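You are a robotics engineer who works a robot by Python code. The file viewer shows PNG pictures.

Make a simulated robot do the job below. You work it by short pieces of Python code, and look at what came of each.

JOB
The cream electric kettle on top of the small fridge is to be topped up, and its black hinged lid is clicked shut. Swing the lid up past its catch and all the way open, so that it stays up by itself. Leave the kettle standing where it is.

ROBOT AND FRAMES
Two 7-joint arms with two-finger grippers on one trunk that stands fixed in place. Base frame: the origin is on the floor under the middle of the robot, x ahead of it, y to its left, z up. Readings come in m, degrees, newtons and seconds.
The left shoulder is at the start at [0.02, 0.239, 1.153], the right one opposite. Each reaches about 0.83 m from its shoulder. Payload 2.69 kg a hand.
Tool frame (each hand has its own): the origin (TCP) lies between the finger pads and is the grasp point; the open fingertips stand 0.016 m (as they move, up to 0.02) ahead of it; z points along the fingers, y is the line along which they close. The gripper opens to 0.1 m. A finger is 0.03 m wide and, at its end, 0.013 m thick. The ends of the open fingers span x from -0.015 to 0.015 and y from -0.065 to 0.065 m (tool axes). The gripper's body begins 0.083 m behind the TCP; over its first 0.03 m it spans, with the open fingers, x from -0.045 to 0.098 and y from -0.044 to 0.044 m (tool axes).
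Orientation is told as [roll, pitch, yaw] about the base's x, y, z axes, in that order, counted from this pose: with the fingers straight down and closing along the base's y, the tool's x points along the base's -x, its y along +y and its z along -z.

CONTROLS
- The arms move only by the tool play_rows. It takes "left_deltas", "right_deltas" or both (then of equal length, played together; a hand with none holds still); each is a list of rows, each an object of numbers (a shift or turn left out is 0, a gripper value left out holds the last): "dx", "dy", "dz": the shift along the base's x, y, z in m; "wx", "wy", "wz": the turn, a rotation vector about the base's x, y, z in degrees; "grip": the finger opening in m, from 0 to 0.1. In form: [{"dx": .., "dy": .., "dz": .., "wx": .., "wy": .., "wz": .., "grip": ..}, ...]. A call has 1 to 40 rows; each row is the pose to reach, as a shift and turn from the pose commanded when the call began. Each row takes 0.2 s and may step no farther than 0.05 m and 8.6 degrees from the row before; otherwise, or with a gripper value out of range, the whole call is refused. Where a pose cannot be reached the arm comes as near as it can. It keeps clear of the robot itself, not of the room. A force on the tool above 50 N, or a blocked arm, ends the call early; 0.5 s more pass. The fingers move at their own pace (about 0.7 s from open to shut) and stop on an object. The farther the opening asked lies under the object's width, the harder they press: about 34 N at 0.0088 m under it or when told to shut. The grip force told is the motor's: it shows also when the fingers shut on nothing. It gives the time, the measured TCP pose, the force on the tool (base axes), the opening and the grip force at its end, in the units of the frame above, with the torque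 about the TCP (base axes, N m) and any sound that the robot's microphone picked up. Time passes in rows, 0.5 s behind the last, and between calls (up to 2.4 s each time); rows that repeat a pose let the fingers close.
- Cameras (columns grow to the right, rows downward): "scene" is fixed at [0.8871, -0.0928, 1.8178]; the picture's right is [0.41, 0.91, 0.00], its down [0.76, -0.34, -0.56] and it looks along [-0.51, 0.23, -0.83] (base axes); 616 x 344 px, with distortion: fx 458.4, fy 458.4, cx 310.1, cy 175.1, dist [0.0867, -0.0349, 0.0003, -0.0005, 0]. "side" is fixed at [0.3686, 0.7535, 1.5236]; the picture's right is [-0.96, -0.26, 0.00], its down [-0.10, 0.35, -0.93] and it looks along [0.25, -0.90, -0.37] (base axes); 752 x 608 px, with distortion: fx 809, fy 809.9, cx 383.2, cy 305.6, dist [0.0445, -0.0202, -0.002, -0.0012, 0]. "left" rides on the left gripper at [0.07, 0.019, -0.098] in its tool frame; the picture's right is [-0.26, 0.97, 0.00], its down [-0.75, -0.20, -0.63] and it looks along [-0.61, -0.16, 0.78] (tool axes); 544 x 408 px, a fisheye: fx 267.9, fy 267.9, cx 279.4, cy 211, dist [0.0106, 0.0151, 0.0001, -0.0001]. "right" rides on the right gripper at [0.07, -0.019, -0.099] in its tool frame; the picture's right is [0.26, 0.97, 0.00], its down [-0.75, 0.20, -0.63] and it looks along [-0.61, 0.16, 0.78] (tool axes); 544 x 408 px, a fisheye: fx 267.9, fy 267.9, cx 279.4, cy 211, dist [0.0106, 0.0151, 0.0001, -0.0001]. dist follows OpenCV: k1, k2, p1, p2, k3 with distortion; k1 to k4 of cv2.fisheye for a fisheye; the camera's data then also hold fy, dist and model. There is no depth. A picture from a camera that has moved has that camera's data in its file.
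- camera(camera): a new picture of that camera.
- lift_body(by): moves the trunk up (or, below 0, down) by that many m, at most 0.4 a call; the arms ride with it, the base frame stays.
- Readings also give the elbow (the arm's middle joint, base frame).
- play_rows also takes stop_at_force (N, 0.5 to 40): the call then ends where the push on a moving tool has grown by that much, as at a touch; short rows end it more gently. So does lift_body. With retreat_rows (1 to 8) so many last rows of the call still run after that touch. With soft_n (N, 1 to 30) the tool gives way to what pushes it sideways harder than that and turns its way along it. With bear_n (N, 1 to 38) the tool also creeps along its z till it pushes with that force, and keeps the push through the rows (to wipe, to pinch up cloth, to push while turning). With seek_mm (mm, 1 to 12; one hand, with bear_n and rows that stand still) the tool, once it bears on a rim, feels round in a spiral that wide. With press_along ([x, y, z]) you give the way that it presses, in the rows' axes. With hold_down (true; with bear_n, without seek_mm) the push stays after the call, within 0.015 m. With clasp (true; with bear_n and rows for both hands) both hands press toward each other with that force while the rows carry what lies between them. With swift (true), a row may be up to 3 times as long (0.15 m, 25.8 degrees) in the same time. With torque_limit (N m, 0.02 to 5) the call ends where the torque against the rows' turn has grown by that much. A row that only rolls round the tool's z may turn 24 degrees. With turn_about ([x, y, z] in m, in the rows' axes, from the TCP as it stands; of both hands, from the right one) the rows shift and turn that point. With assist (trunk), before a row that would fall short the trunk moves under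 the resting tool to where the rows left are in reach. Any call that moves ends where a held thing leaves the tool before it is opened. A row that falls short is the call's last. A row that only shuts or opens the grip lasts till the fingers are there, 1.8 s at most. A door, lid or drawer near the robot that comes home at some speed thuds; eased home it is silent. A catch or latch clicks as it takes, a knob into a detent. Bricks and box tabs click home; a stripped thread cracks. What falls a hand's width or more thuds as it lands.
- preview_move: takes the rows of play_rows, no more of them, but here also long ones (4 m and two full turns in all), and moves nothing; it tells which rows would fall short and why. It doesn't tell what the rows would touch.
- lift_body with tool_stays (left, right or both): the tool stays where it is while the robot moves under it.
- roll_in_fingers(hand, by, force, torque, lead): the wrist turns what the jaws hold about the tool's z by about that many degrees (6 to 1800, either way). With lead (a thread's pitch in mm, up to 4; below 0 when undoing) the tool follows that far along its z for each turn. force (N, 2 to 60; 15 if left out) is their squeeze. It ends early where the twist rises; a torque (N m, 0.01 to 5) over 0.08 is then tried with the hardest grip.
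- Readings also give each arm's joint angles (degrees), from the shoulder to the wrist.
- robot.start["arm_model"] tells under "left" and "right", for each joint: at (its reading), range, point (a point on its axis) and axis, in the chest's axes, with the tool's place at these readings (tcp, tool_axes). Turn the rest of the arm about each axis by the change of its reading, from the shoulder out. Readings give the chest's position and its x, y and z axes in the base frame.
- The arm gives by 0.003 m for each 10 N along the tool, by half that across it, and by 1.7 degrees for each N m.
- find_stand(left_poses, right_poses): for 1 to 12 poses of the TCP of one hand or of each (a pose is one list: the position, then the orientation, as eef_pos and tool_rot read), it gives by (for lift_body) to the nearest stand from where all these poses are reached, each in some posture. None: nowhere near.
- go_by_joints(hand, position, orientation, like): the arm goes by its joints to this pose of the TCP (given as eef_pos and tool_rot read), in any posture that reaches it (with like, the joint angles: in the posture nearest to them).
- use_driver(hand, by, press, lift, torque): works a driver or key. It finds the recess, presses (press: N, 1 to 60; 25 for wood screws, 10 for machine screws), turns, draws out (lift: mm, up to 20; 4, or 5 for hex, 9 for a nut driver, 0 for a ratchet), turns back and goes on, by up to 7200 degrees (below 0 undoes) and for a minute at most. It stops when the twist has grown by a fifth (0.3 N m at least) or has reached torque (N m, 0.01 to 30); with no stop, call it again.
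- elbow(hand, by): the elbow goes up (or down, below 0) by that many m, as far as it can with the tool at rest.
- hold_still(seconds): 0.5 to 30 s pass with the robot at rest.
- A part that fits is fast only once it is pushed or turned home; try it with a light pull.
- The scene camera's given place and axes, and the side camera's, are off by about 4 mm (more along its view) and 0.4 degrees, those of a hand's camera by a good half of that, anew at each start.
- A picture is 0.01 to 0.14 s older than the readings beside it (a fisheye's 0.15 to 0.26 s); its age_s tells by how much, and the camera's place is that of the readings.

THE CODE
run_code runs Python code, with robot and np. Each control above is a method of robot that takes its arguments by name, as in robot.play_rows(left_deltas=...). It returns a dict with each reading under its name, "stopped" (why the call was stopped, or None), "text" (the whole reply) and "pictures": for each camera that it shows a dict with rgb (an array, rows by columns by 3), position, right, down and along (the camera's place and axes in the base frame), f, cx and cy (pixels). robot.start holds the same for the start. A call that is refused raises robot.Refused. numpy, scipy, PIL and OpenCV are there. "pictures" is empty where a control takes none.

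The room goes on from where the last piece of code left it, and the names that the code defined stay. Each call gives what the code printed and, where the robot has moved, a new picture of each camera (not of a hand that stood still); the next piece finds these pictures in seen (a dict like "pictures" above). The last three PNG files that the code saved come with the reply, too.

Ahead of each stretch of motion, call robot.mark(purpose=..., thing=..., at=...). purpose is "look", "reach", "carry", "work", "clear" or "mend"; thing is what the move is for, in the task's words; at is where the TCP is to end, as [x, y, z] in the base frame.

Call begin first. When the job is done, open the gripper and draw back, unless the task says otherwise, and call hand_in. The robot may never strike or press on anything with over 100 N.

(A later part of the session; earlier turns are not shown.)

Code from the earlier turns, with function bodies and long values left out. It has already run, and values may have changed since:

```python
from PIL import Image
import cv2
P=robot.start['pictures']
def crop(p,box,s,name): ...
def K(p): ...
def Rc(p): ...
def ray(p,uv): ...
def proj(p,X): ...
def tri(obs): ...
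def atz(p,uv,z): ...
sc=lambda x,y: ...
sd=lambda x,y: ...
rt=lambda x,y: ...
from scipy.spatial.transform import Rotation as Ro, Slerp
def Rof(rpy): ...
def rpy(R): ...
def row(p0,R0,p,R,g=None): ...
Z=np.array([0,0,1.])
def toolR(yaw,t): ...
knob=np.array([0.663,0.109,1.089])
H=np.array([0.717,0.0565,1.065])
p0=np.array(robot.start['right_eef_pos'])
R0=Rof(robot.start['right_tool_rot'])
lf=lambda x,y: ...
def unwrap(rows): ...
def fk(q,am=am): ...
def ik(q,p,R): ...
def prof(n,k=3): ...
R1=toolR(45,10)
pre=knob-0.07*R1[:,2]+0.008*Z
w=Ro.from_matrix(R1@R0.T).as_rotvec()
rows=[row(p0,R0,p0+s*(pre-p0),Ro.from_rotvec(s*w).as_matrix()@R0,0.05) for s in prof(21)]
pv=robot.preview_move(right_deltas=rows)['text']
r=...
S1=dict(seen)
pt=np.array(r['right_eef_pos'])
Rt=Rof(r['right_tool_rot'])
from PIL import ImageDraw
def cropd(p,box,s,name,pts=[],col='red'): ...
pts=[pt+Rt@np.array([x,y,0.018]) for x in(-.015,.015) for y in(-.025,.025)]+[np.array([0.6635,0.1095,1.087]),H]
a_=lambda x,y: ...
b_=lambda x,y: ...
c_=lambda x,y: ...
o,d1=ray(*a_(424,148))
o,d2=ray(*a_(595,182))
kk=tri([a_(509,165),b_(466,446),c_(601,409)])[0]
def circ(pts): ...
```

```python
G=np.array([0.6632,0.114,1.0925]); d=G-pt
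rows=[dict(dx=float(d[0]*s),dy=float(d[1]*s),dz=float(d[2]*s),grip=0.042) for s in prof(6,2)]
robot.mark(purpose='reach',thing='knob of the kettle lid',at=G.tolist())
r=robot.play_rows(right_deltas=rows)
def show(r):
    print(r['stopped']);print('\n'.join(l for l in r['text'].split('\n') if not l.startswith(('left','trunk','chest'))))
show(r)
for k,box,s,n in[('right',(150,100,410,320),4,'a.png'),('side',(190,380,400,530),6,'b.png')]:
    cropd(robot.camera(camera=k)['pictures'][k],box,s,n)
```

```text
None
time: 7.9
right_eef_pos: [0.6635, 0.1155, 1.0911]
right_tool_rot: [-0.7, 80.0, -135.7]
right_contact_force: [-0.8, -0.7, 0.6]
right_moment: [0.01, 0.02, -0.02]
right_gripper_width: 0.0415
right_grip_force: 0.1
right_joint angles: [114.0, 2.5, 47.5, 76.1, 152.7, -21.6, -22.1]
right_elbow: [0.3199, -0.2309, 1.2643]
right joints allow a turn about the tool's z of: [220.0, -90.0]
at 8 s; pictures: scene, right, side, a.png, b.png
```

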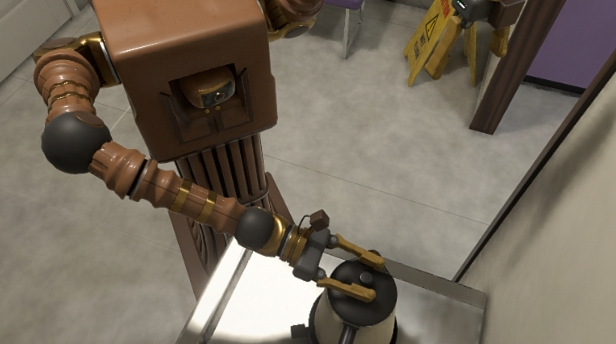

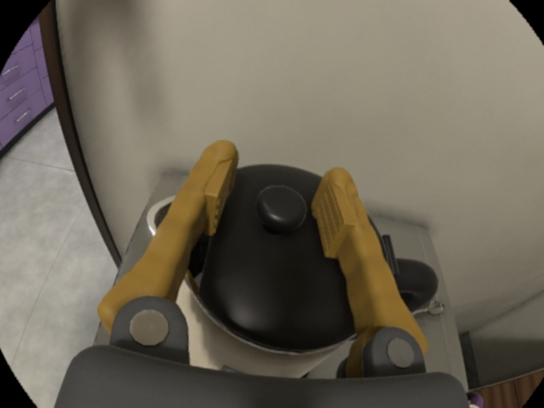

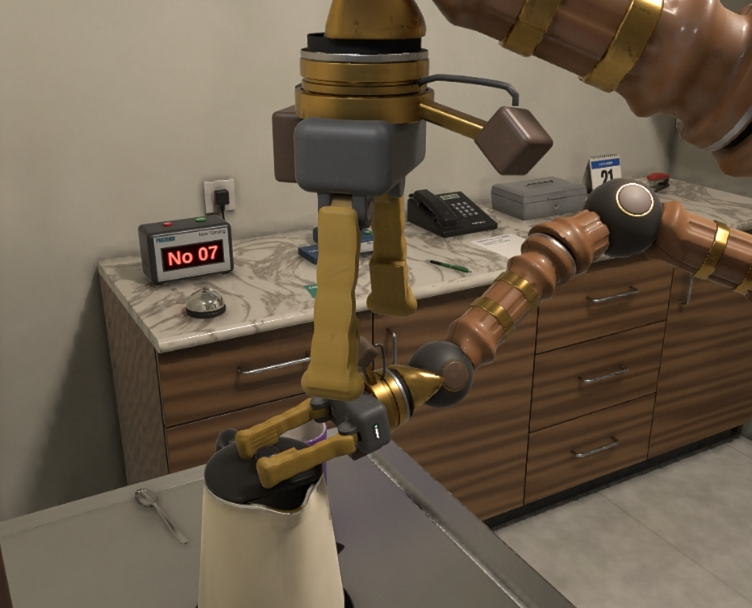

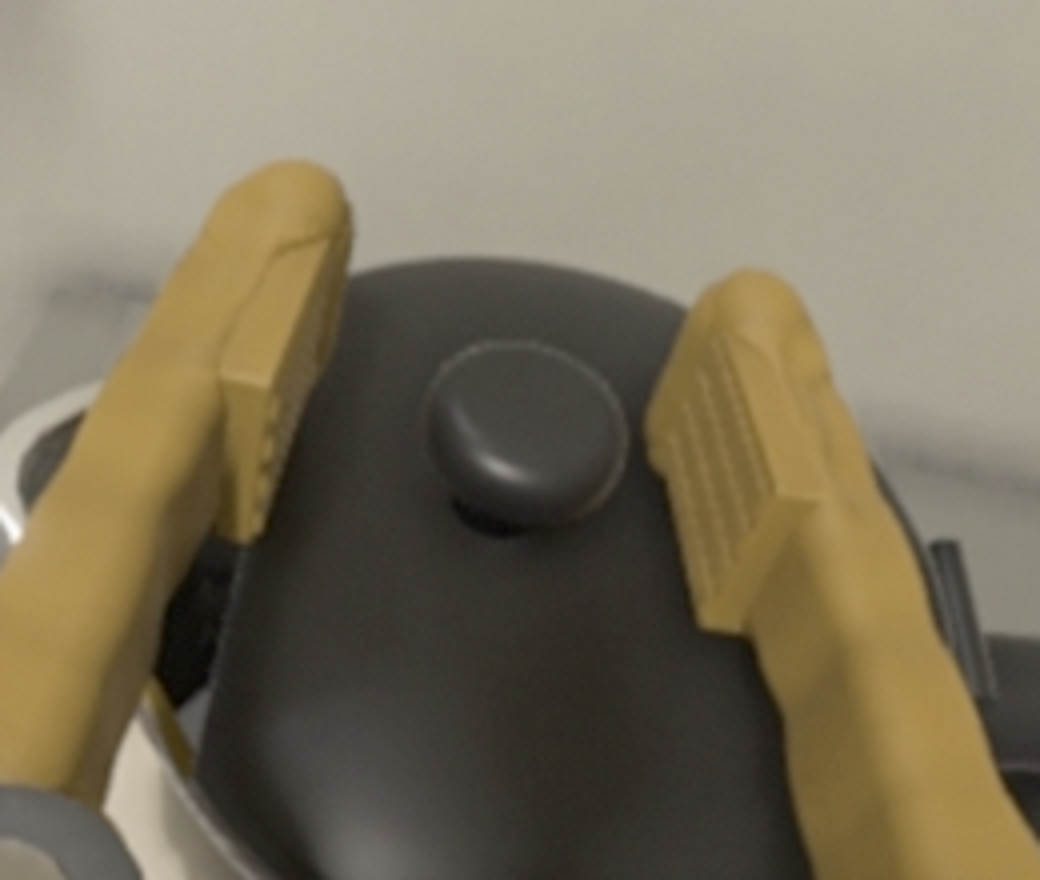

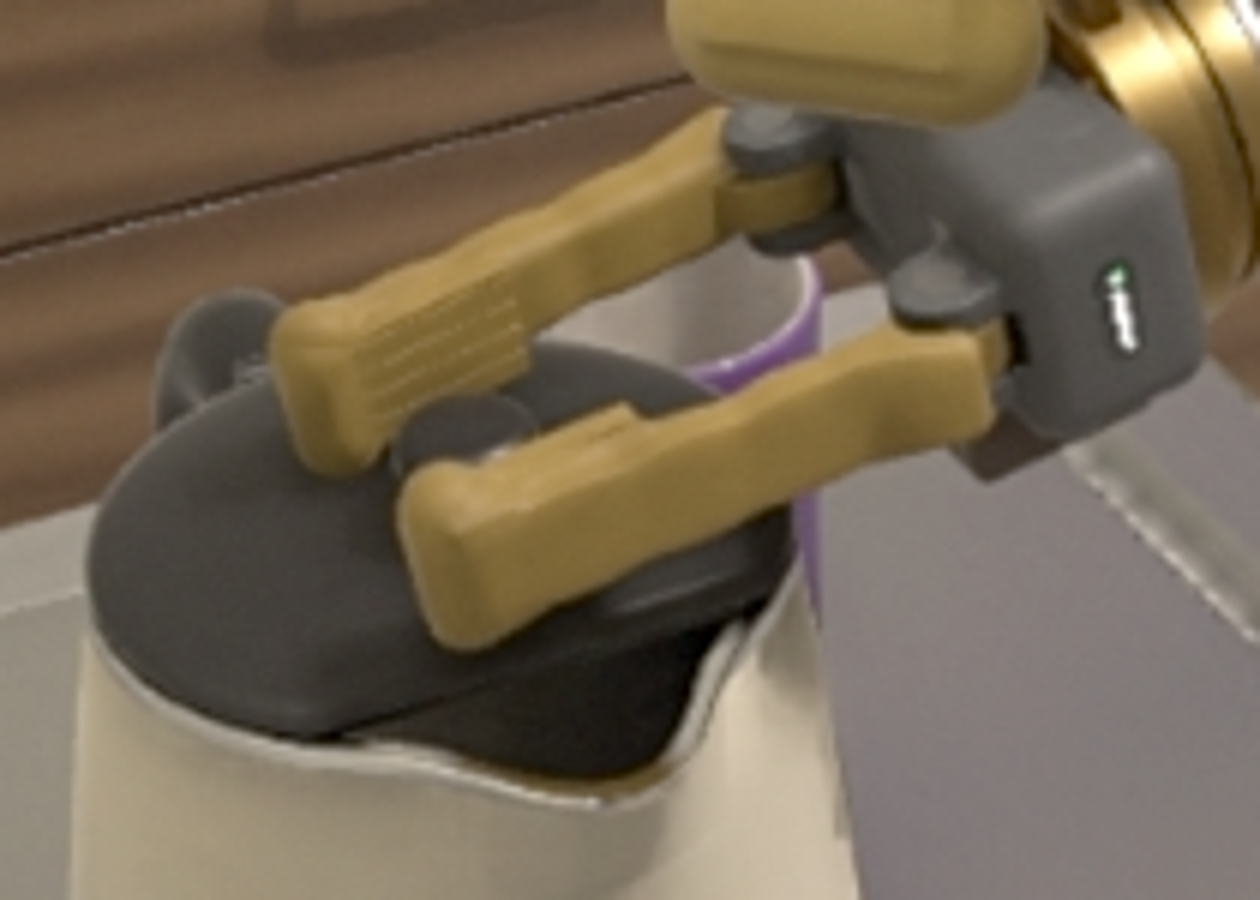

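```python
S2=dict(seen);pt=np.array(r['right_eef_pos']);Rt=Rof(r['right_tool_rot'])
d_=lambda x,y:(S2['right'],(150+(x+.5)/4-.5,100+(y+.5)/4-.5))
T=lambda X:Rt.T@(X-pt)
for obs in([a_(509,165),d_(527,434)],[a_(509,165),d_(527,434),b_(466,446)]):
    k_,e=tri(obs);print(k_,e,T(k_))
# pad rear corners on planes y=-+0.0207
for q,y in[((268,380),-.0207),((250,545),-.0207),((780,500),.0207),((702,630),.0207)]:
    o,dd=ray(*d_(*q));o=T(o);dd=Rt.T@dd;print(o+dd*(-0.022-o[2])/dd[2])
hA=tri([d_(985,697),b_(392,330),c_(446,722)]);hB=tri([d_(944,542),b_(240,368),c_(550,760)]);print(hA,hB)
print(tri([d_(985,697),b_(394,342)]),tri([d_(944,542),b_(240,378)]))
for z in(1.058,1.062,1.066): print(atz(*d_(985,697),z),atz(*d_(944,542),z))
```

```text
[0.6587 0.1106 1.0912] [0.0008, 0.0008] [-0.0011  0.     -0.0068]
[0.6636 0.1139 1.0866] [0.0013, 0.0012, 0.0008] [-0.0046  0.0012 -0.0003]
[ 0.0109 -0.0268 -0.022 ]
[-0.0107 -0.0264 -0.022 ]
[ 0.0093  0.024  -0.022 ]
[-0.0109  0.0236 -0.022 ]
(array([0.7072, 0.0493, 1.0653]), [0.0007, 0.0003, 0.0009]) (array([0.7259, 0.0689, 1.0658]), [0.0017, 0.0019, 0.0031])
(array([0.7076, 0.0499, 1.064 ]), [0.0011, 0.0011]) (array([0.7273, 0.0707, 1.0646]), [0.0001, 0.0001])
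[0.7154 0.0486 1.058 ] [0.7355 0.0709 1.058 ]
[0.7112 0.0493 1.062 ] [0.7307 0.0708 1.062 ]
[0.707  0.0499 1.066 ] [0.7258 0.0707 1.066 ]
at 8 s; pictures: none, as the robot has not moved
```

```python
d=0.0015*Rt[:,1]
robot.mark(purpose='reach',thing='knob of the kettle lid',at=(pt+d).tolist())
rw=dict(dx=float(d[0]),dy=float(d[1]),dz=float(d[2]),grip=0.016)
r=robot.play_rows(right_deltas=[rw]*3);show(r)
```

```text
None
time: 8.6
right_eef_pos: [0.6644, 0.1148, 1.092]
right_tool_rot: [-1.1, 79.7, -135.7]
right_contact_force: [-0.6, -0.2, 0.0]
right_mean force: [-0.04, 0.28, -0.39]
right_moment: [0.01, 0.0, 0.03]
right_gripper_width: 0.0168
right_grip_force: 2.2
right_joint angles: [113.7, 2.9, 48.0, 75.7, 151.7, -20.6, -21.7]
right_elbow: [0.324, -0.2332, 1.2659]
right joints allow a turn about the tool's z of: [220.0, -90.0]
at 9 s; pictures: scene, right, side
```

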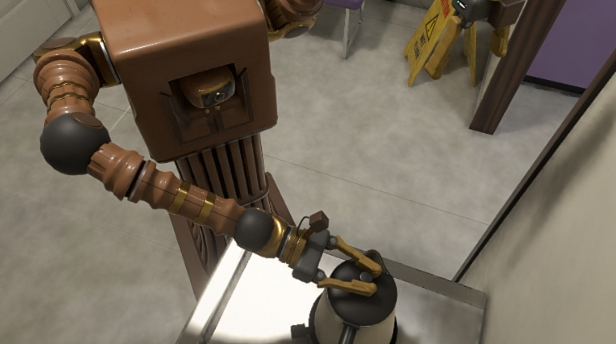

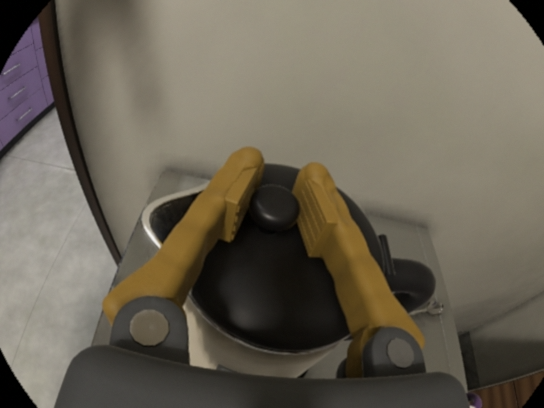

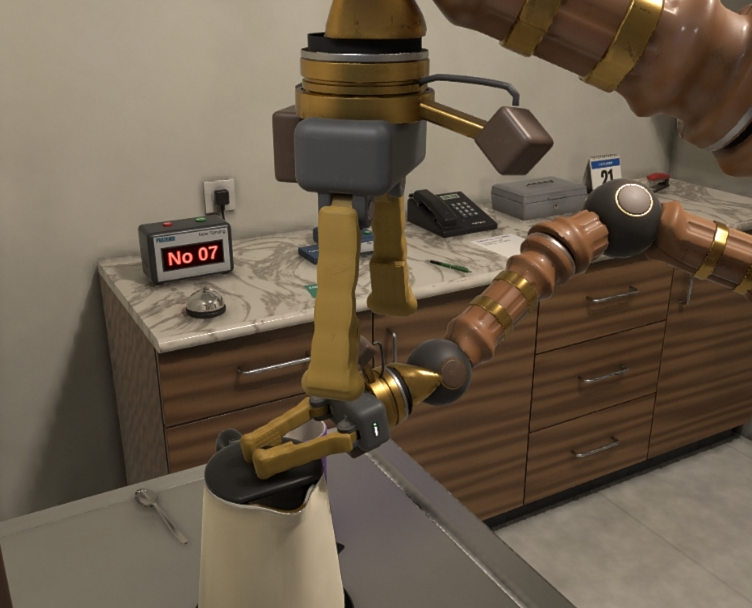

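```python
H=np.array([0.7175,0.060,1.064]);ya=np.radians(45.5);h=np.array([np.cos(ya),np.sin(ya),0]);u=np.cross(Z,h)
r=robot.play_rows(right_deltas=[dict(grip=0.0)]);show(r)
pg=np.array(r['right_eef_pos']);Rg=Rof(r['right_tool_rot'])
def arc(a):
    Q=Ro.from_rotvec(h*np.radians(a)).as_matrix();return H+Q@(pg-H),Q@Rg
if r['right_grip_force']>15 and r['right_gripper_width']>0.008:
    robot.mark(purpose='work',thing='kettle lid',at=arc(12)[0].tolist())
    r=robot.play_rows(right_deltas=[row(pg,Rg,*arc(a)) for a in(1.5,3.5,6,9,12)],stop_at_force=12);show(r)
```

```text
None
time: 9.4
right_eef_pos: [0.6644, 0.1149, 1.092]
right_tool_rot: [-0.8, 80.0, -135.5]
right_contact_force: [0.4, -0.8, 0.7]
right_mean force: [-0.51, 0.06, 0.47]
right_moment: [0.12, 0.05, 0.08]
right_gripper_width: 0.0165
right_grip_force: 28.9
right_joint angles: [113.7, 2.8, 47.8, 75.8, 151.9, -21.1, -21.8]
right_elbow: [0.324, -0.2332, 1.2659]
right joints allow a turn about the tool's z of: [220.0, -90.0]
None
time: 11.1
right_eef_pos: [0.6689, 0.1089, 1.1063]
right_tool_rot: [-50.7, 74.1, 175.9]
right_contact_force: [0.3, 0.0, 0.1]
right_moment: [-0.08, 0.04, 0.15]
right_gripper_width: 0.0165
right_grip_force: 28.4
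right_joint angles: [110.6, 7.1, 55.5, 74.0, 149.2, -14.6, -15.0]
right_elbow: [0.3278, -0.2529, 1.2514]
right joints allow a turn about the tool's z of: [210.0, -120.0]
at 11 s; pictures: scene, right, side
```

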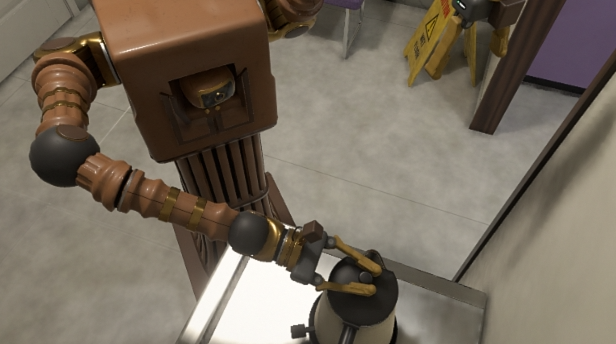

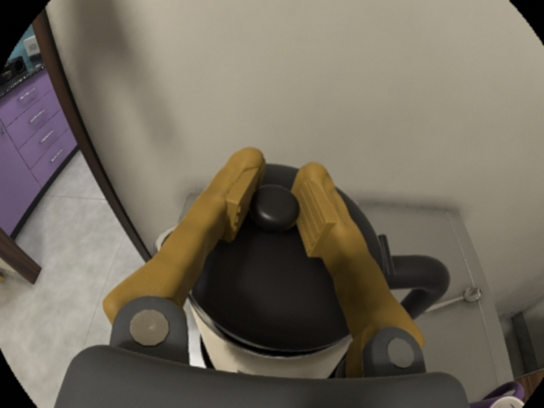

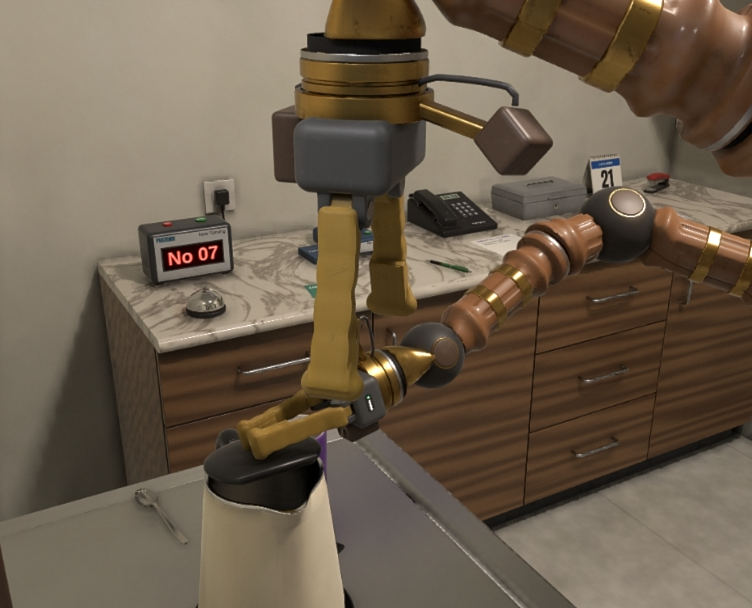

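```python
cur=12
angs=cur+(76-cur)*prof(16,2)
rows=[row(*arc(cur),*arc(a)) for a in angs]
print(robot.preview_move(right_deltas=rows+[row(*arc(cur),*arc(a)) for a in(90,100,110,120)])['text'])
robot.mark(purpose='work',thing='kettle lid',at=arc(76)[0].tolist())
r=robot.play_rows(right_deltas=rows,stop_at_force=7);show(r)
def ang(r): return Ro.from_matrix(Rof(r['right_tool_rot'])@Rg.T).as_rotvec(degrees=True)@h
print(ang(r),arc(ang(r))[0])
```

```text
right hand would fall short: row 20 (row 20: the arm is stretched; short by 0.016 m and 10.0 degrees; no clear posture reaches the last pose from here; with assist the robot looks for a place from which the rows are in reach)
stopped in row 13 (right hand): the force on the tool changed by as much as was asked; the commanded pose now lies on the row's line, as far along as the tool got
time: 14.7
right_eef_pos: [0.7075, 0.0712, 1.1422]
right_tool_rot: [-83.4, 30.5, 147.7]
right_contact_force: [-0.2, 0.8, -3.9]
right_moment: [-0.01, 0.06, -0.03]
right_gripper_width: 0.0165
right_grip_force: 28.5
right_joint angles: [91.8, 14.0, 90.4, 60.0, 142.2, 10.5, 7.2]
right_elbow: [0.3407, -0.2883, 1.162]
right joints allow a turn about the tool's z of: [180.0, -190.0]
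stopped in row 13 (right hand): the force on the tool changed by as much as was asked; the commanded pose now lies on the row's line, as far along as the tool got
58.726025850767726 [0.7077 0.0724 1.1438]
at 15 s; pictures: scene, right, side
```

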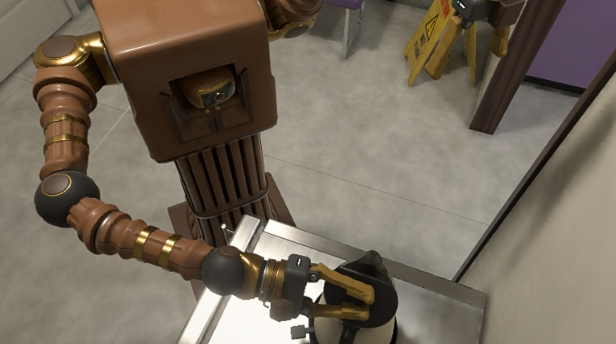

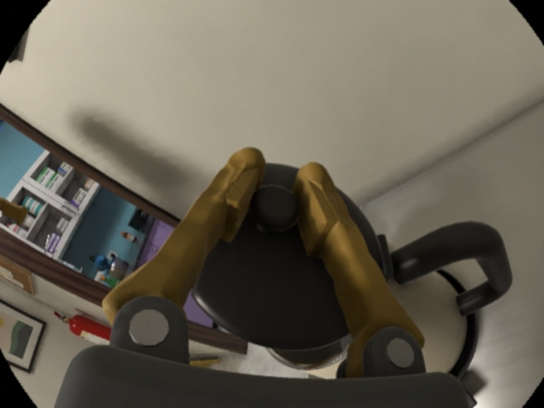

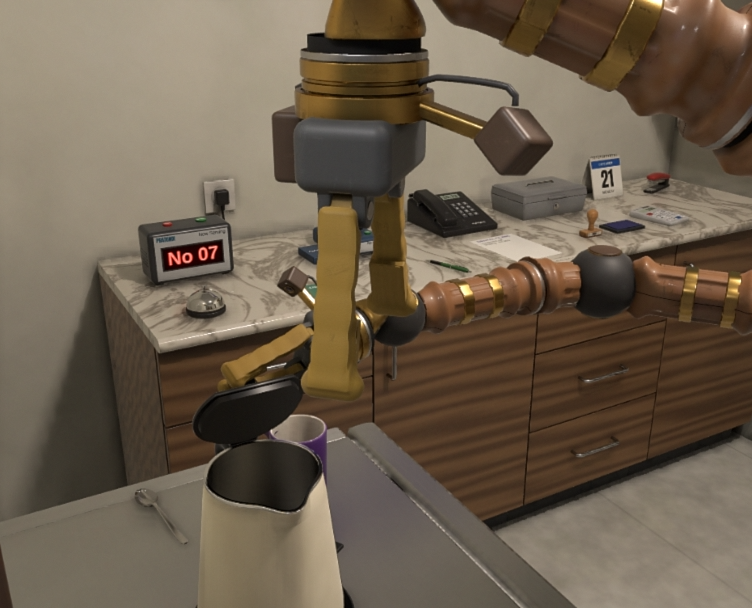

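```python
S3=dict(seen)
def shift(A,B,box,m=10):
    x0,y0,x1,y1=box;s=5
    g=lambda I:cv2.resize(cv2.cvtColor(I,cv2.COLOR_RGB2GRAY),None,fx=s,fy=s,interpolation=cv2.INTER_CUBIC)
    t=g(A['rgb'][y0:y1,x0:x1]);I=g(B['rgb'][y0-m:y1+m,x0-m:x1+m])
    res=cv2.matchTemplate(I,t,cv2.TM_CCOEFF_NORMED);_,v,_,l=cv2.minMaxLoc(res);return np.array(l)/s-m,round(v,2)
def chk(S):
    print('spout side',shift(P['side'],S['side'],(270,505,312,520)),'spout scene',shift(P['scene'],S['scene'],(364,247,388,260)),'switch scene',shift(P['scene'],S['scene'],(287,322,303,339),4),'switch side',shift(P['side'],S['side'],(330,535,350,560)))
chk(S3)
cropd(S3['side'],(170,340,380,608),4,'a.png',[H]);cropd(P['side'],(170,340,380,608),4,'b.png',[H]);cropd(S3['right'],(300,180,520,380),5,'c.png',[H-.014*h,H+.014*h])
```

```text
spout side (array([1.2, 1.6]), 0.93) spout scene (array([-0.2,  0.4]), 0.98) switch scene (array([0. , 0.8]), 0.99) switch side (array([-0.6, -0.8]), 1.0)
at 15 s; pictures: a.png, b.png, c.png
```

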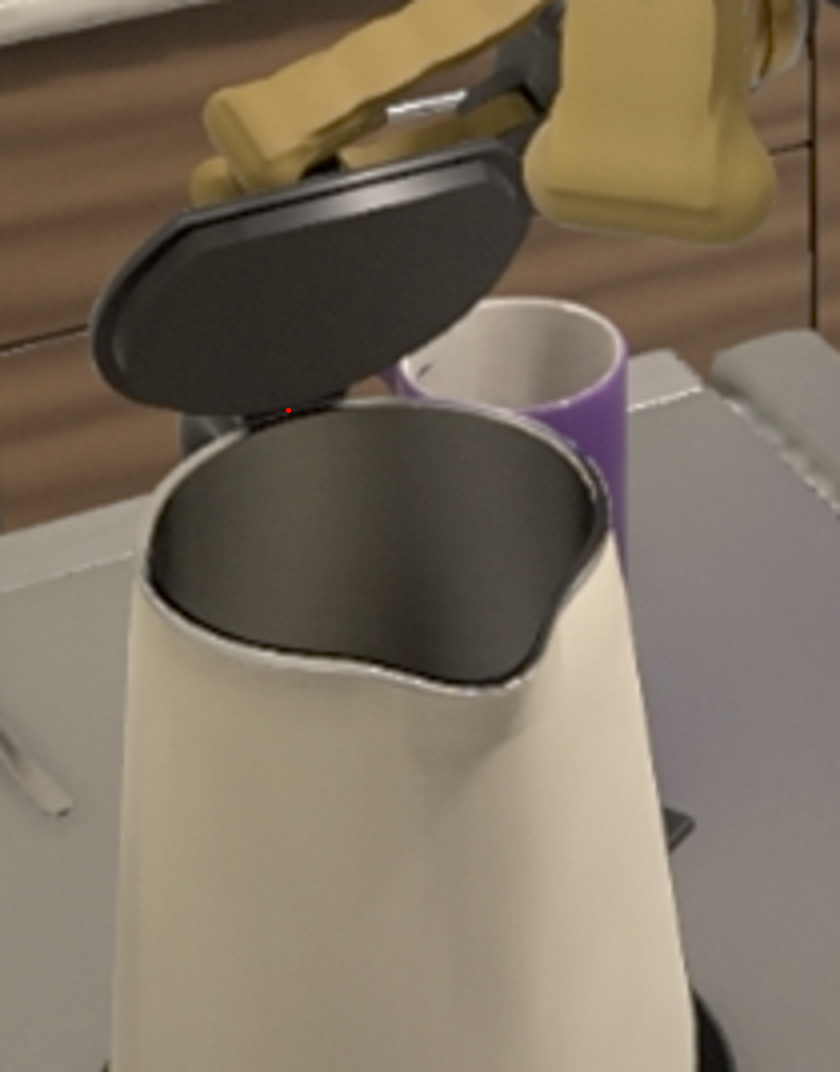

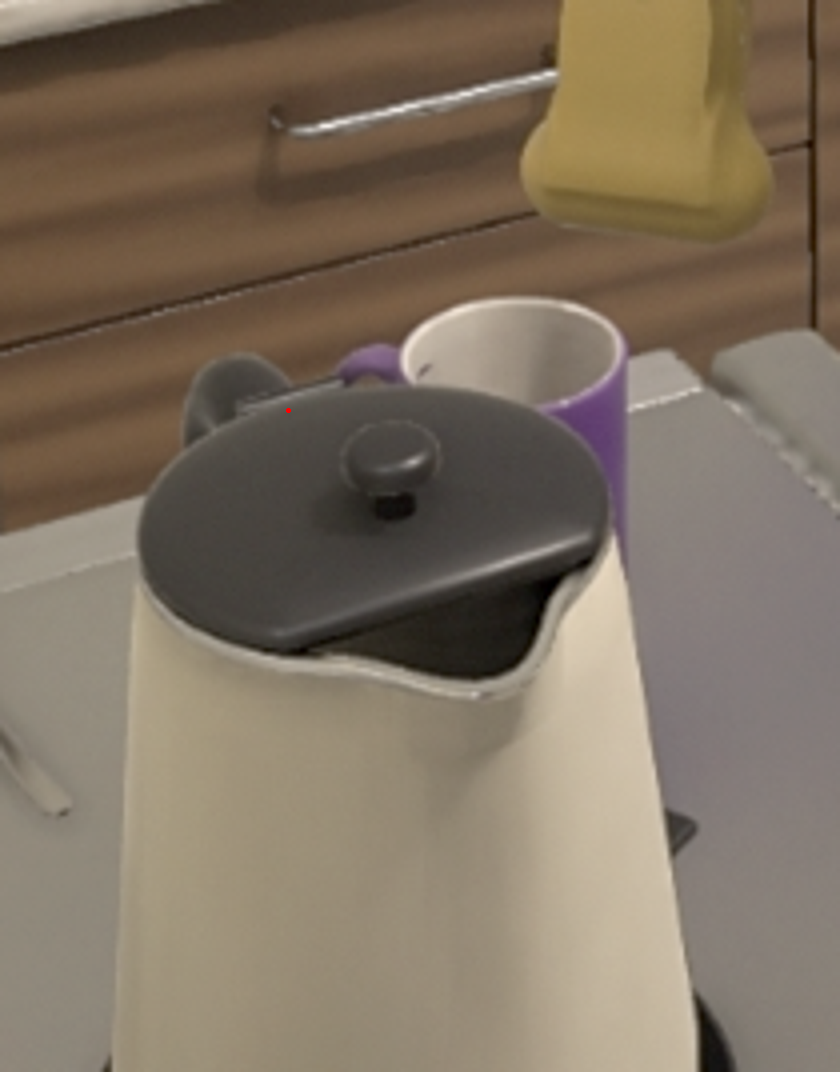

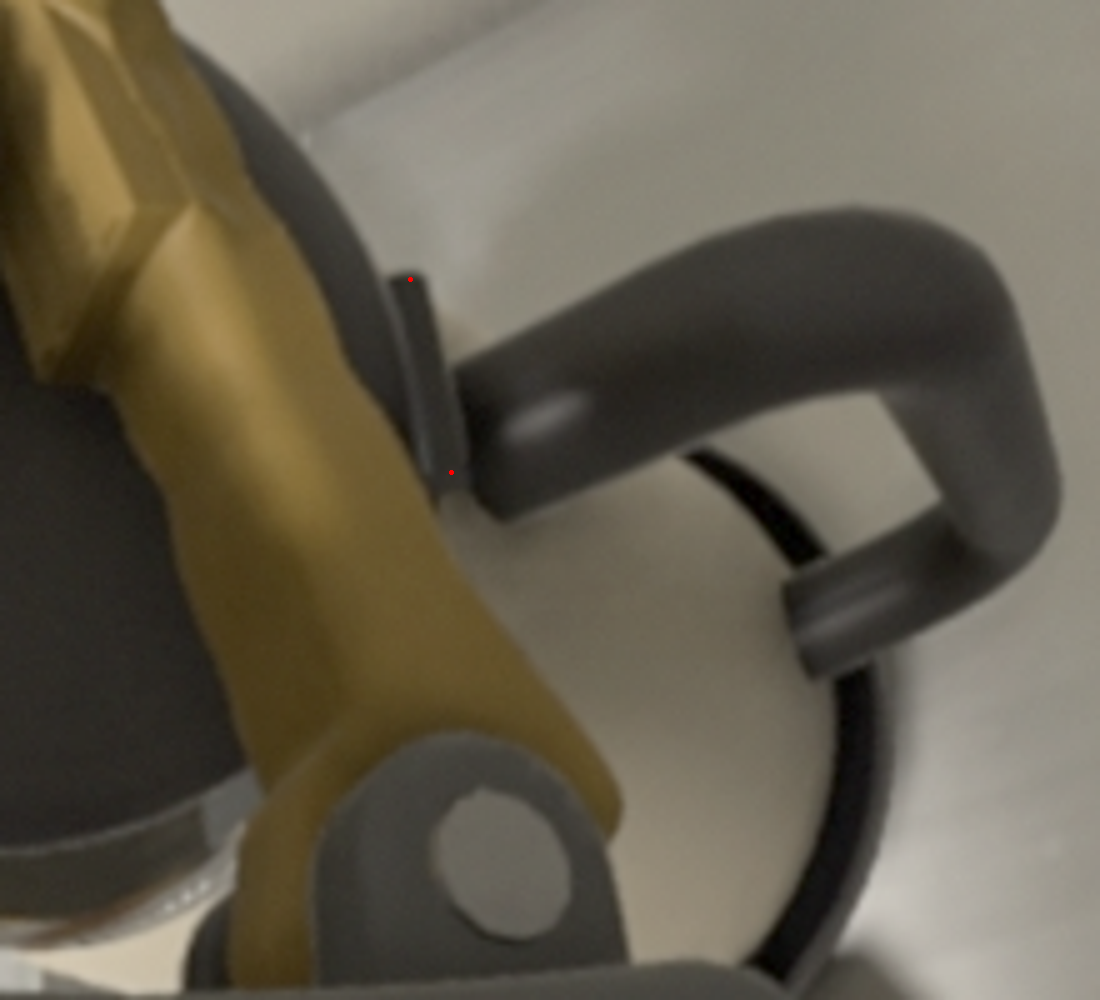

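```python
cur=ang(r);pc,Rcm=arc(cur)
H=H+0.0023*u-0.001*Z
angs=cur+(86-cur)*prof(8,2)
rows=[row(pc,Rcm,*arc(a)) for a in angs]
robot.mark(purpose='work',thing='kettle lid',at=arc(86)[0].tolist())
r=robot.play_rows(right_deltas=rows,stop_at_force=8);show(r)
print(ang(r),arc(ang(r))[0])
def pics(): return {k:robot.camera(camera=k)['pictures'][k] for k in('scene','side','right')}
S4=pics();chk(S4)
```

```text
None
time: 16.9
right_eef_pos: [0.7321, 0.0474, 1.1419]
right_tool_rot: [-89.1, 4.3, 146.0]
right_contact_force: [-1.0, 1.6, 5.6]
right_moment: [-0.12, -0.28, 0.02]
right_gripper_width: 0.0165
right_grip_force: 28.2
right_joint angles: [82.2, 10.7, 110.2, 48.8, 138.9, 22.4, 19.0]
right_elbow: [0.3396, -0.271, 1.121]
right joints allow a turn about the tool's z of: [160.0, -190.0]
85.47000966562939 [0.7337 0.0468 1.1391]
spout side (array([-2.8, -2.8]), 0.94) spout scene (array([-0.2,  1.2]), 0.95) switch scene (array([ 4., -4.]), 0.11) switch side (array([-1., -1.]), 1.0)
at 17 s; pictures: scene, right, side
```

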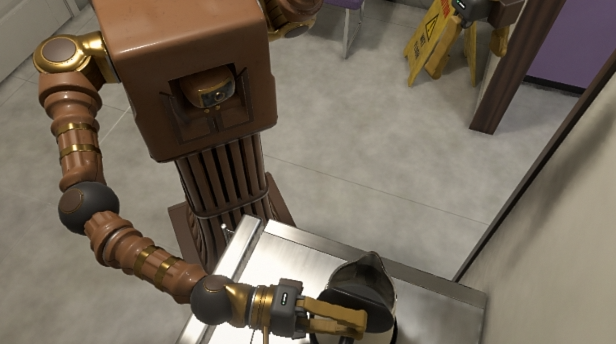

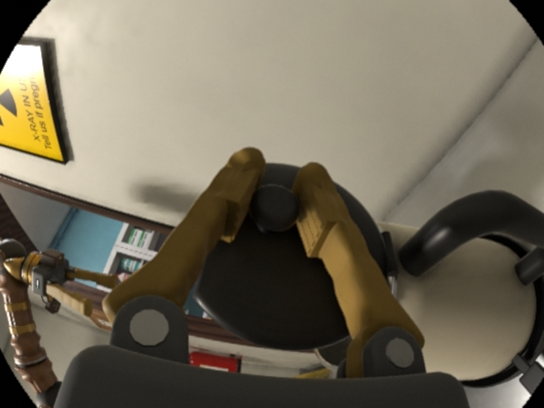

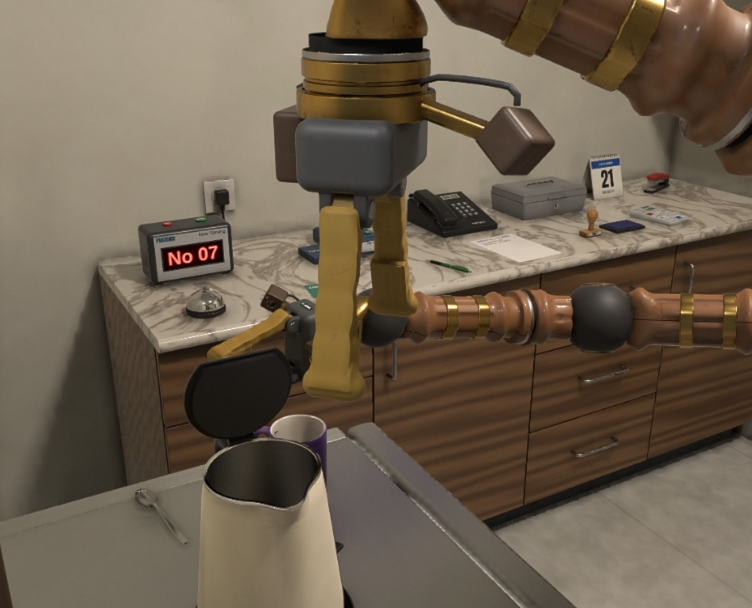

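```python
def tq(r):
    F=np.array(r.get('right_mean force',r['right_contact_force']));M=np.array(r['right_moment']);p=np.array(r['right_eef_pos'])
    return dict(Fu=F@u,Fh=F@h,Fz=F[2],Mh=M@h,hinge=(M+np.cross(p-H,F))@h)
print(tq(r))
H0=np.array([0.7175,0.060,1.064])
def outline(a,z=0.0):
    c=H0+0.063*u+z*Z;th=np.radians(np.linspace(45,315,28))
    X=c+0.060*(np.outer(np.cos(th),u)+np.outer(np.sin(th),h))
    return H0+(X-H0)@Ro.from_rotvec(h*np.radians(a)).as_matrix().T
cropd(S4['side'],(170,320,380,560),5,'a.png',outline(85));cropd(S3['side'],(170,320,380,560),5,'b.png',outline(58.7));cropd(S4['right'],(300,180,544,400),5,'c.png',[H0-.014*h,H0+.014*h])
for nm,S in(('3',S3),('4',S4)):
    print(nm,shift(P['side'],S['side'],(190,590,215,598),8),shift(P['side'],S['side'],(335,580,360,598),8),shift(P['side'],S['side'],(280,510,310,525),8))
print(shift(S3['side'],S4['side'],(270,490,320,520)),shift(S3['side'],S4['side'],(198,450,230,500)),shift(S3['scene'],S4['scene'],(360,247,388,262)))
```

```text
{'Fu': np.float64(1.834705272033943), 'Fh': np.float64(0.4402914543468397), 'Fz': np.float64(5.6), 'Mh': np.float64(-0.28381923747915294), 'hinge': np.float64(-0.5492289978544738)}
3 (array([-0.6,  4.2]), 0.97) (array([-0.6, -0.8]), 1.0) (array([-0.6,  1.6]), 0.88)
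4 (array([-0.8,  1. ]), 0.98) (array([-0.6, -0.8]), 1.0) (array([-2.2, -2.8]), 0.92)
(array([-1.4, -3.8]), 0.97) (array([-0.2, -1.6]), 0.93) (array([-0.2,  0.6]), 0.98)
at 17 s; pictures: a.png, b.png, c.png
```

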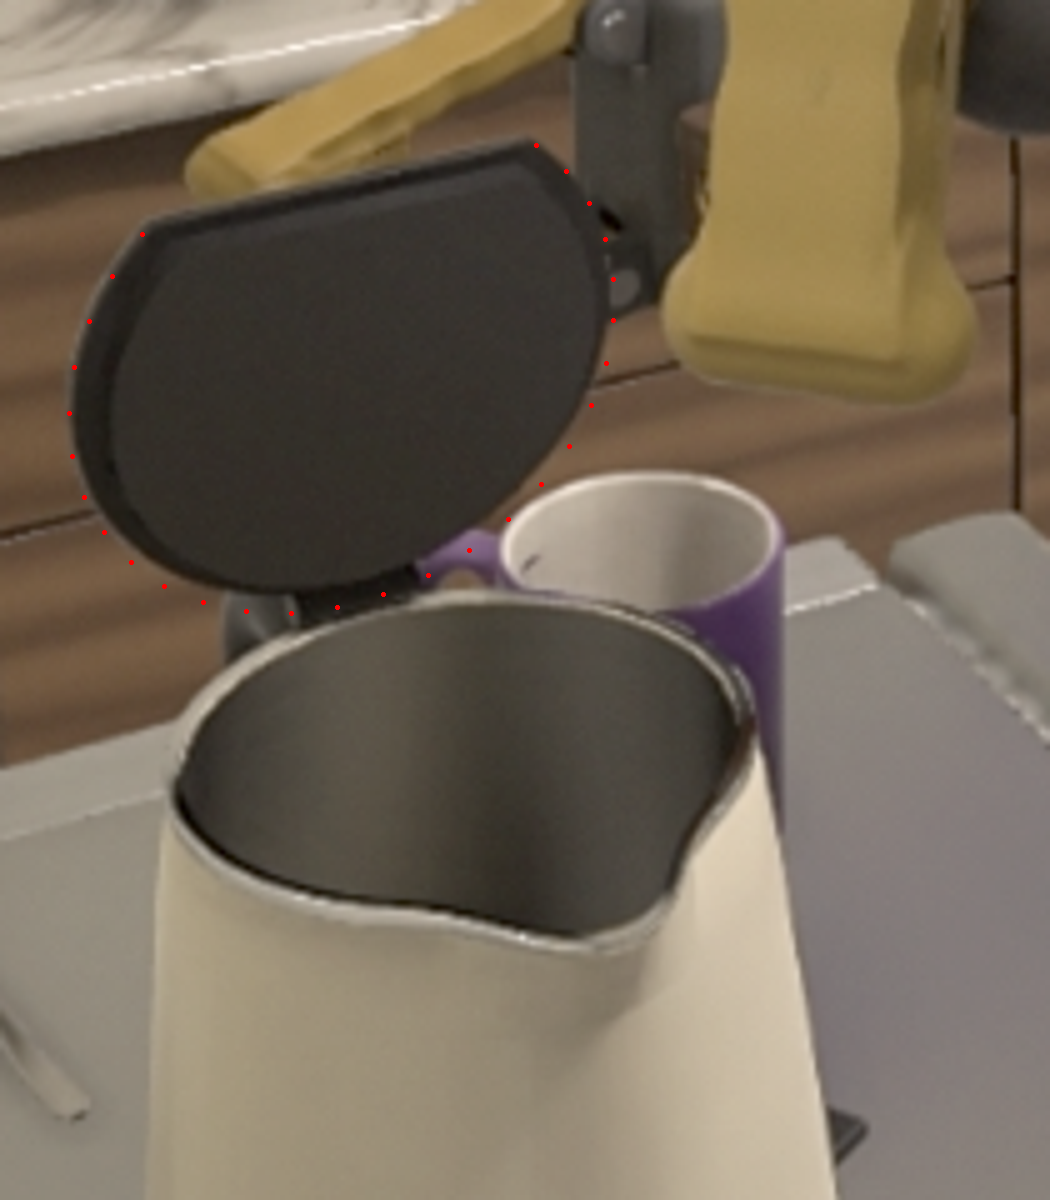

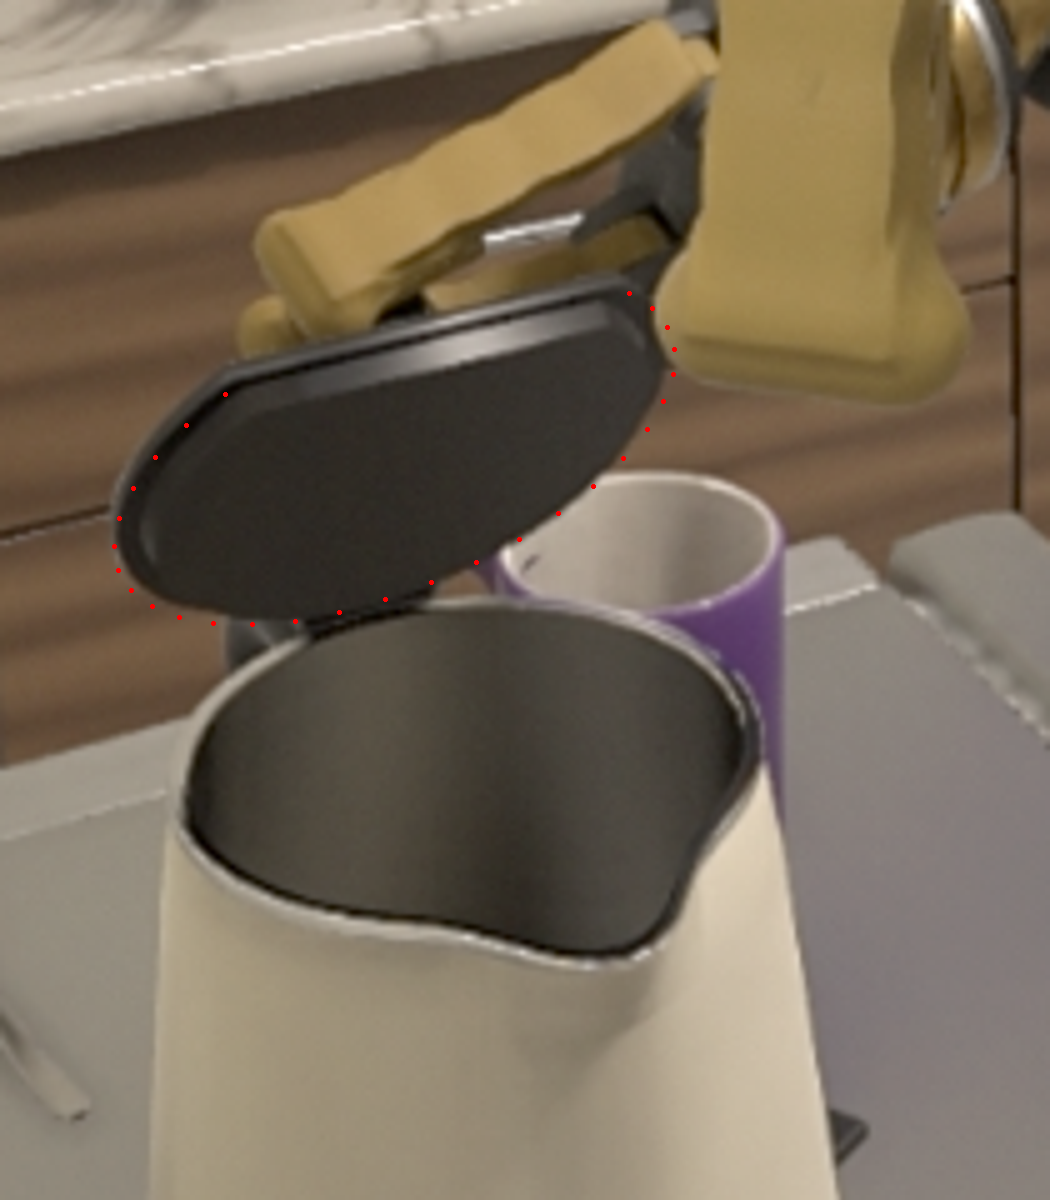

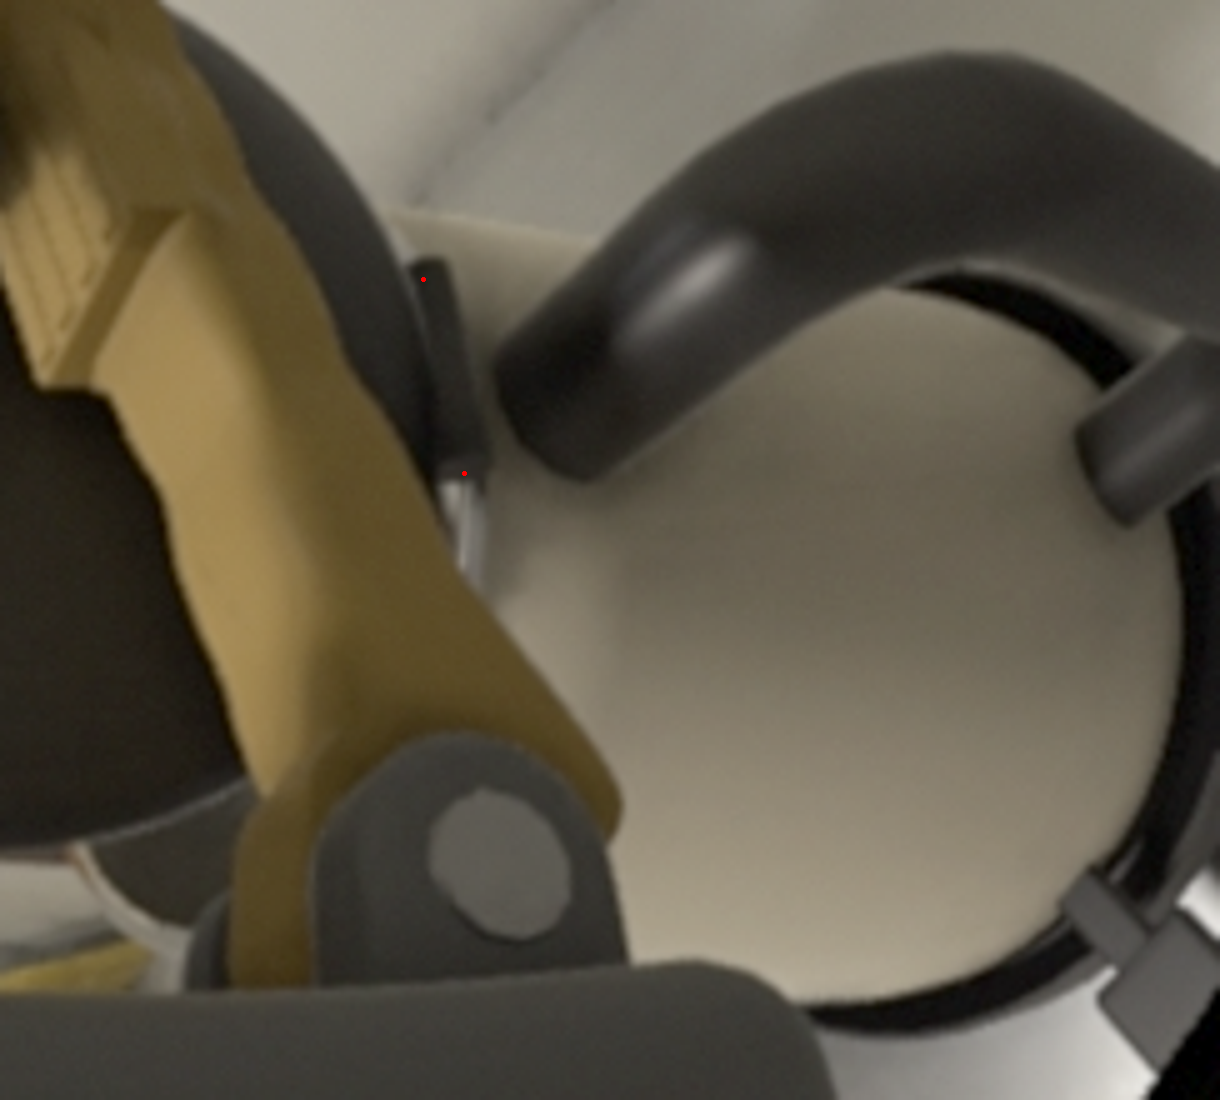

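```python
pc,Rcm=arc(86)
pe,Re=arc(83.5);pe=pe+0.002*Z
rows=[row(pc,Rcm,(pc+pe)/2,arc(84.7)[1]),row(pc,Rcm,pe,Re,0.012),row(pc,Rcm,pe,Re,0.02),row(pc,Rcm,pe,Re,0.04)]
robot.mark(purpose='clear',thing='knob of the kettle lid',at=pe.tolist())
r=robot.play_rows(right_deltas=rows);show(r)
S5=pics();chk(S5);cropd(S5['side'],(170,320,380,560),5,'a.png',outline(85))
```

```text
None
time: 18.4
right_eef_pos: [0.7311, 0.049, 1.1412]
right_tool_rot: [-88.4, 6.1, 146.2]
right_contact_force: [0.0, 0.1, 0.4]
right_mean force: [-0.04, -0.07, 0.03]
right_moment: [-0.02, -0.02, -0.01]
right_gripper_width: 0.0397
right_grip_force: 0.0
right_joint angles: [82.7, 10.9, 109.2, 49.5, 138.0, 22.1, 19.2]
right_elbow: [0.3391, -0.2731, 1.1208]
right joints allow a turn about the tool's z of: [170.0, -190.0]
spout side (array([-1.4,  0.2]), 0.95) spout scene (array([-0.2,  0.4]), 0.97) switch scene (array([-0.4,  1. ]), 0.12) switch side (array([-0.6, -1. ]), 0.99)
at 18 s; pictures: scene, right, side, a.png
```

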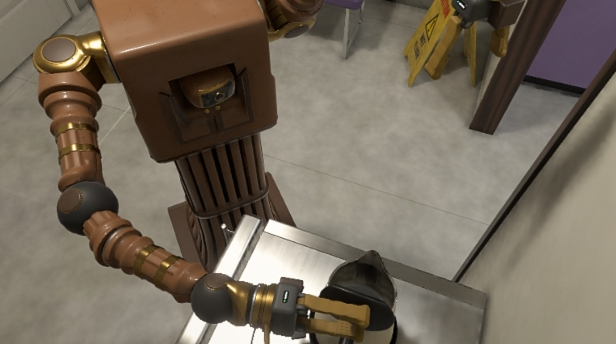

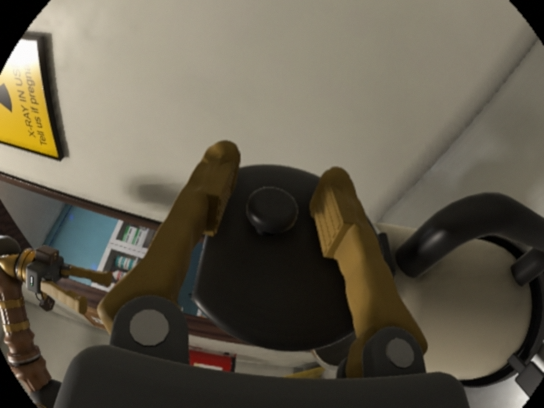

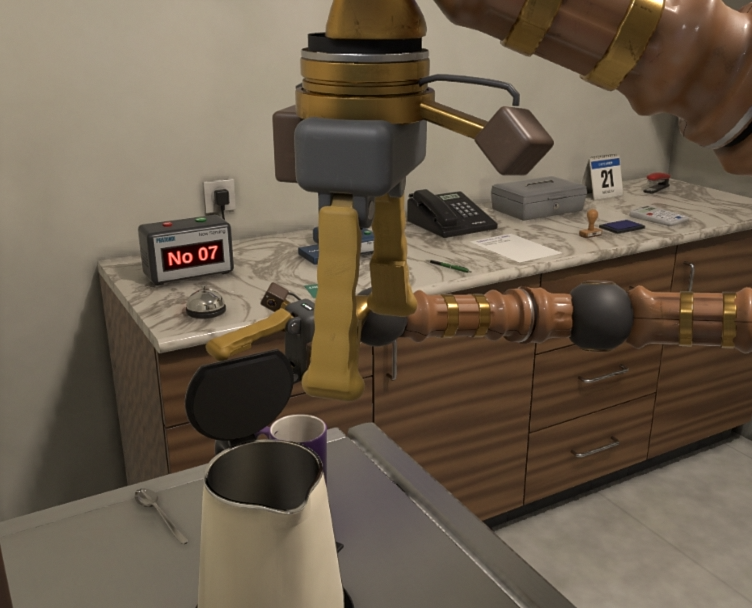

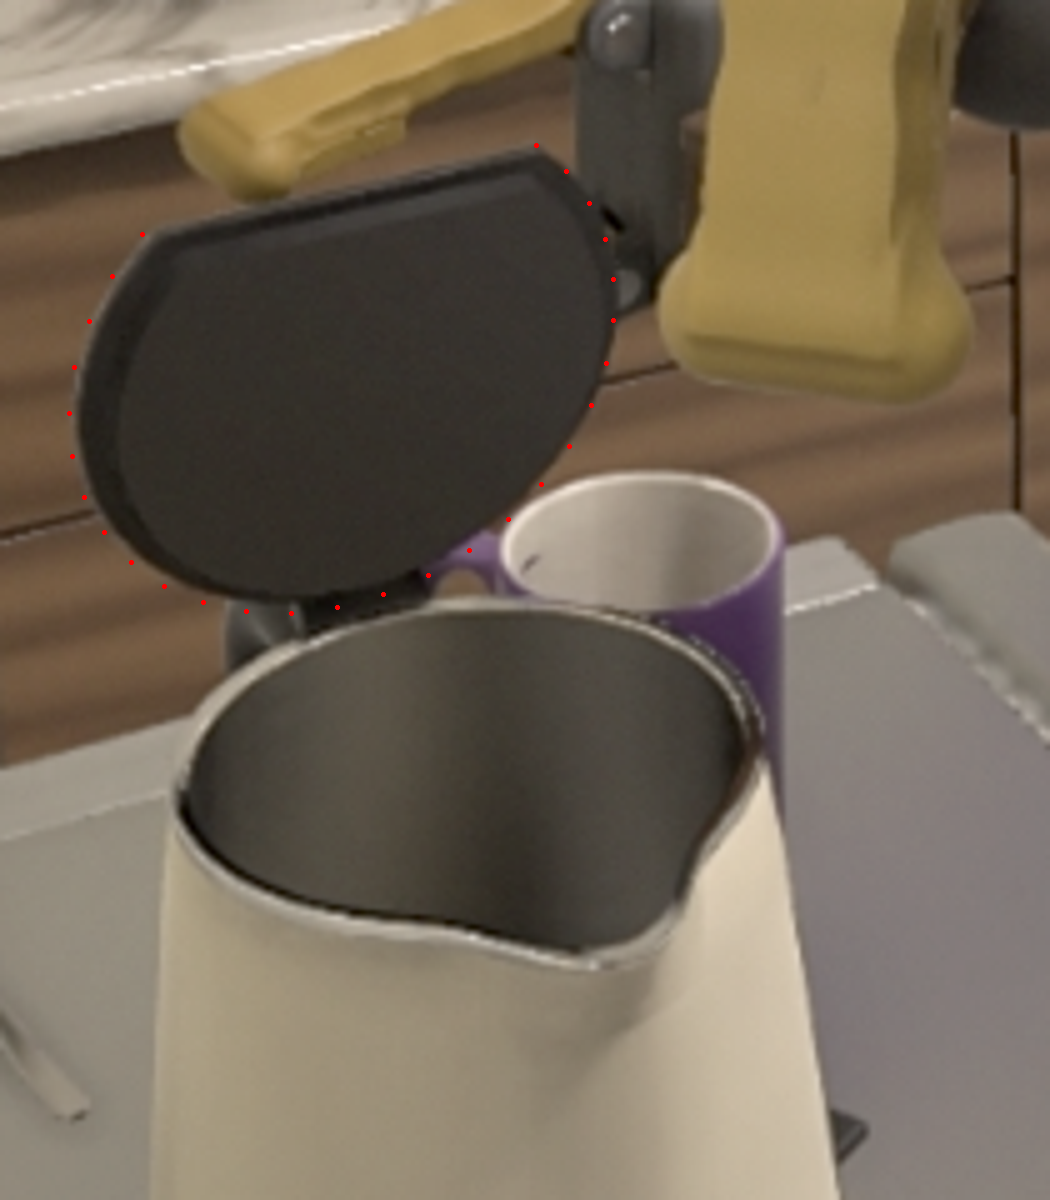

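```python
pt=np.array(r['right_eef_pos']);Rt=Rof(r['right_tool_rot'])
d=-0.15*Rt[:,2]+0.015*Rt[:,0]
rows=[dict(dx=float(d[0]*s),dy=float(d[1]*s),dz=float(d[2]*s+0.04*s**3),grip=float(0.045+0.055*min(1,1.3*s))) for s in prof(8,3)]
pv=robot.preview_move(right_deltas=rows)['text'];print(pv)
if pv.startswith('every'):
    robot.mark(purpose='clear',thing='kettle lid',at=(pt+d+0.04*Z).tolist())
    r=robot.play_rows(right_deltas=rows);show(r)
    S6=pics();chk(S6);cropd(S6['side'],(170,320,380,560),5,'a.png',outline(85));cropd(S6['scene'],(270,230,430,344),6,'b.png')
```

```text
every row is in reach
None
time: 20.5
right_eef_pos: [0.66, -0.0847, 1.1861]
right_tool_rot: [-88.7, 6.3, 145.8]
right_contact_force: [0.2, -0.3, 0.1]
right_moment: [0.02, 0.0, 0.01]
right_gripper_width: 0.1001
right_grip_force: 0.1
right_joint angles: [86.8, 40.4, 103.6, 82.5, 136.6, 18.5, 33.6]
right_elbow: [0.284, -0.4278, 1.1455]
right joints allow a turn about the tool's z of: [160.0, -220.0]
spout side (array([-1.6,  0.2]), 0.95) spout scene (array([-0.2,  0.4]), 0.98) switch scene (array([0. , 0.8]), 0.99) switch side (array([-0.6, -1. ]), 0.99)
at 21 s; pictures: scene, right, side, a.png, b.png
```

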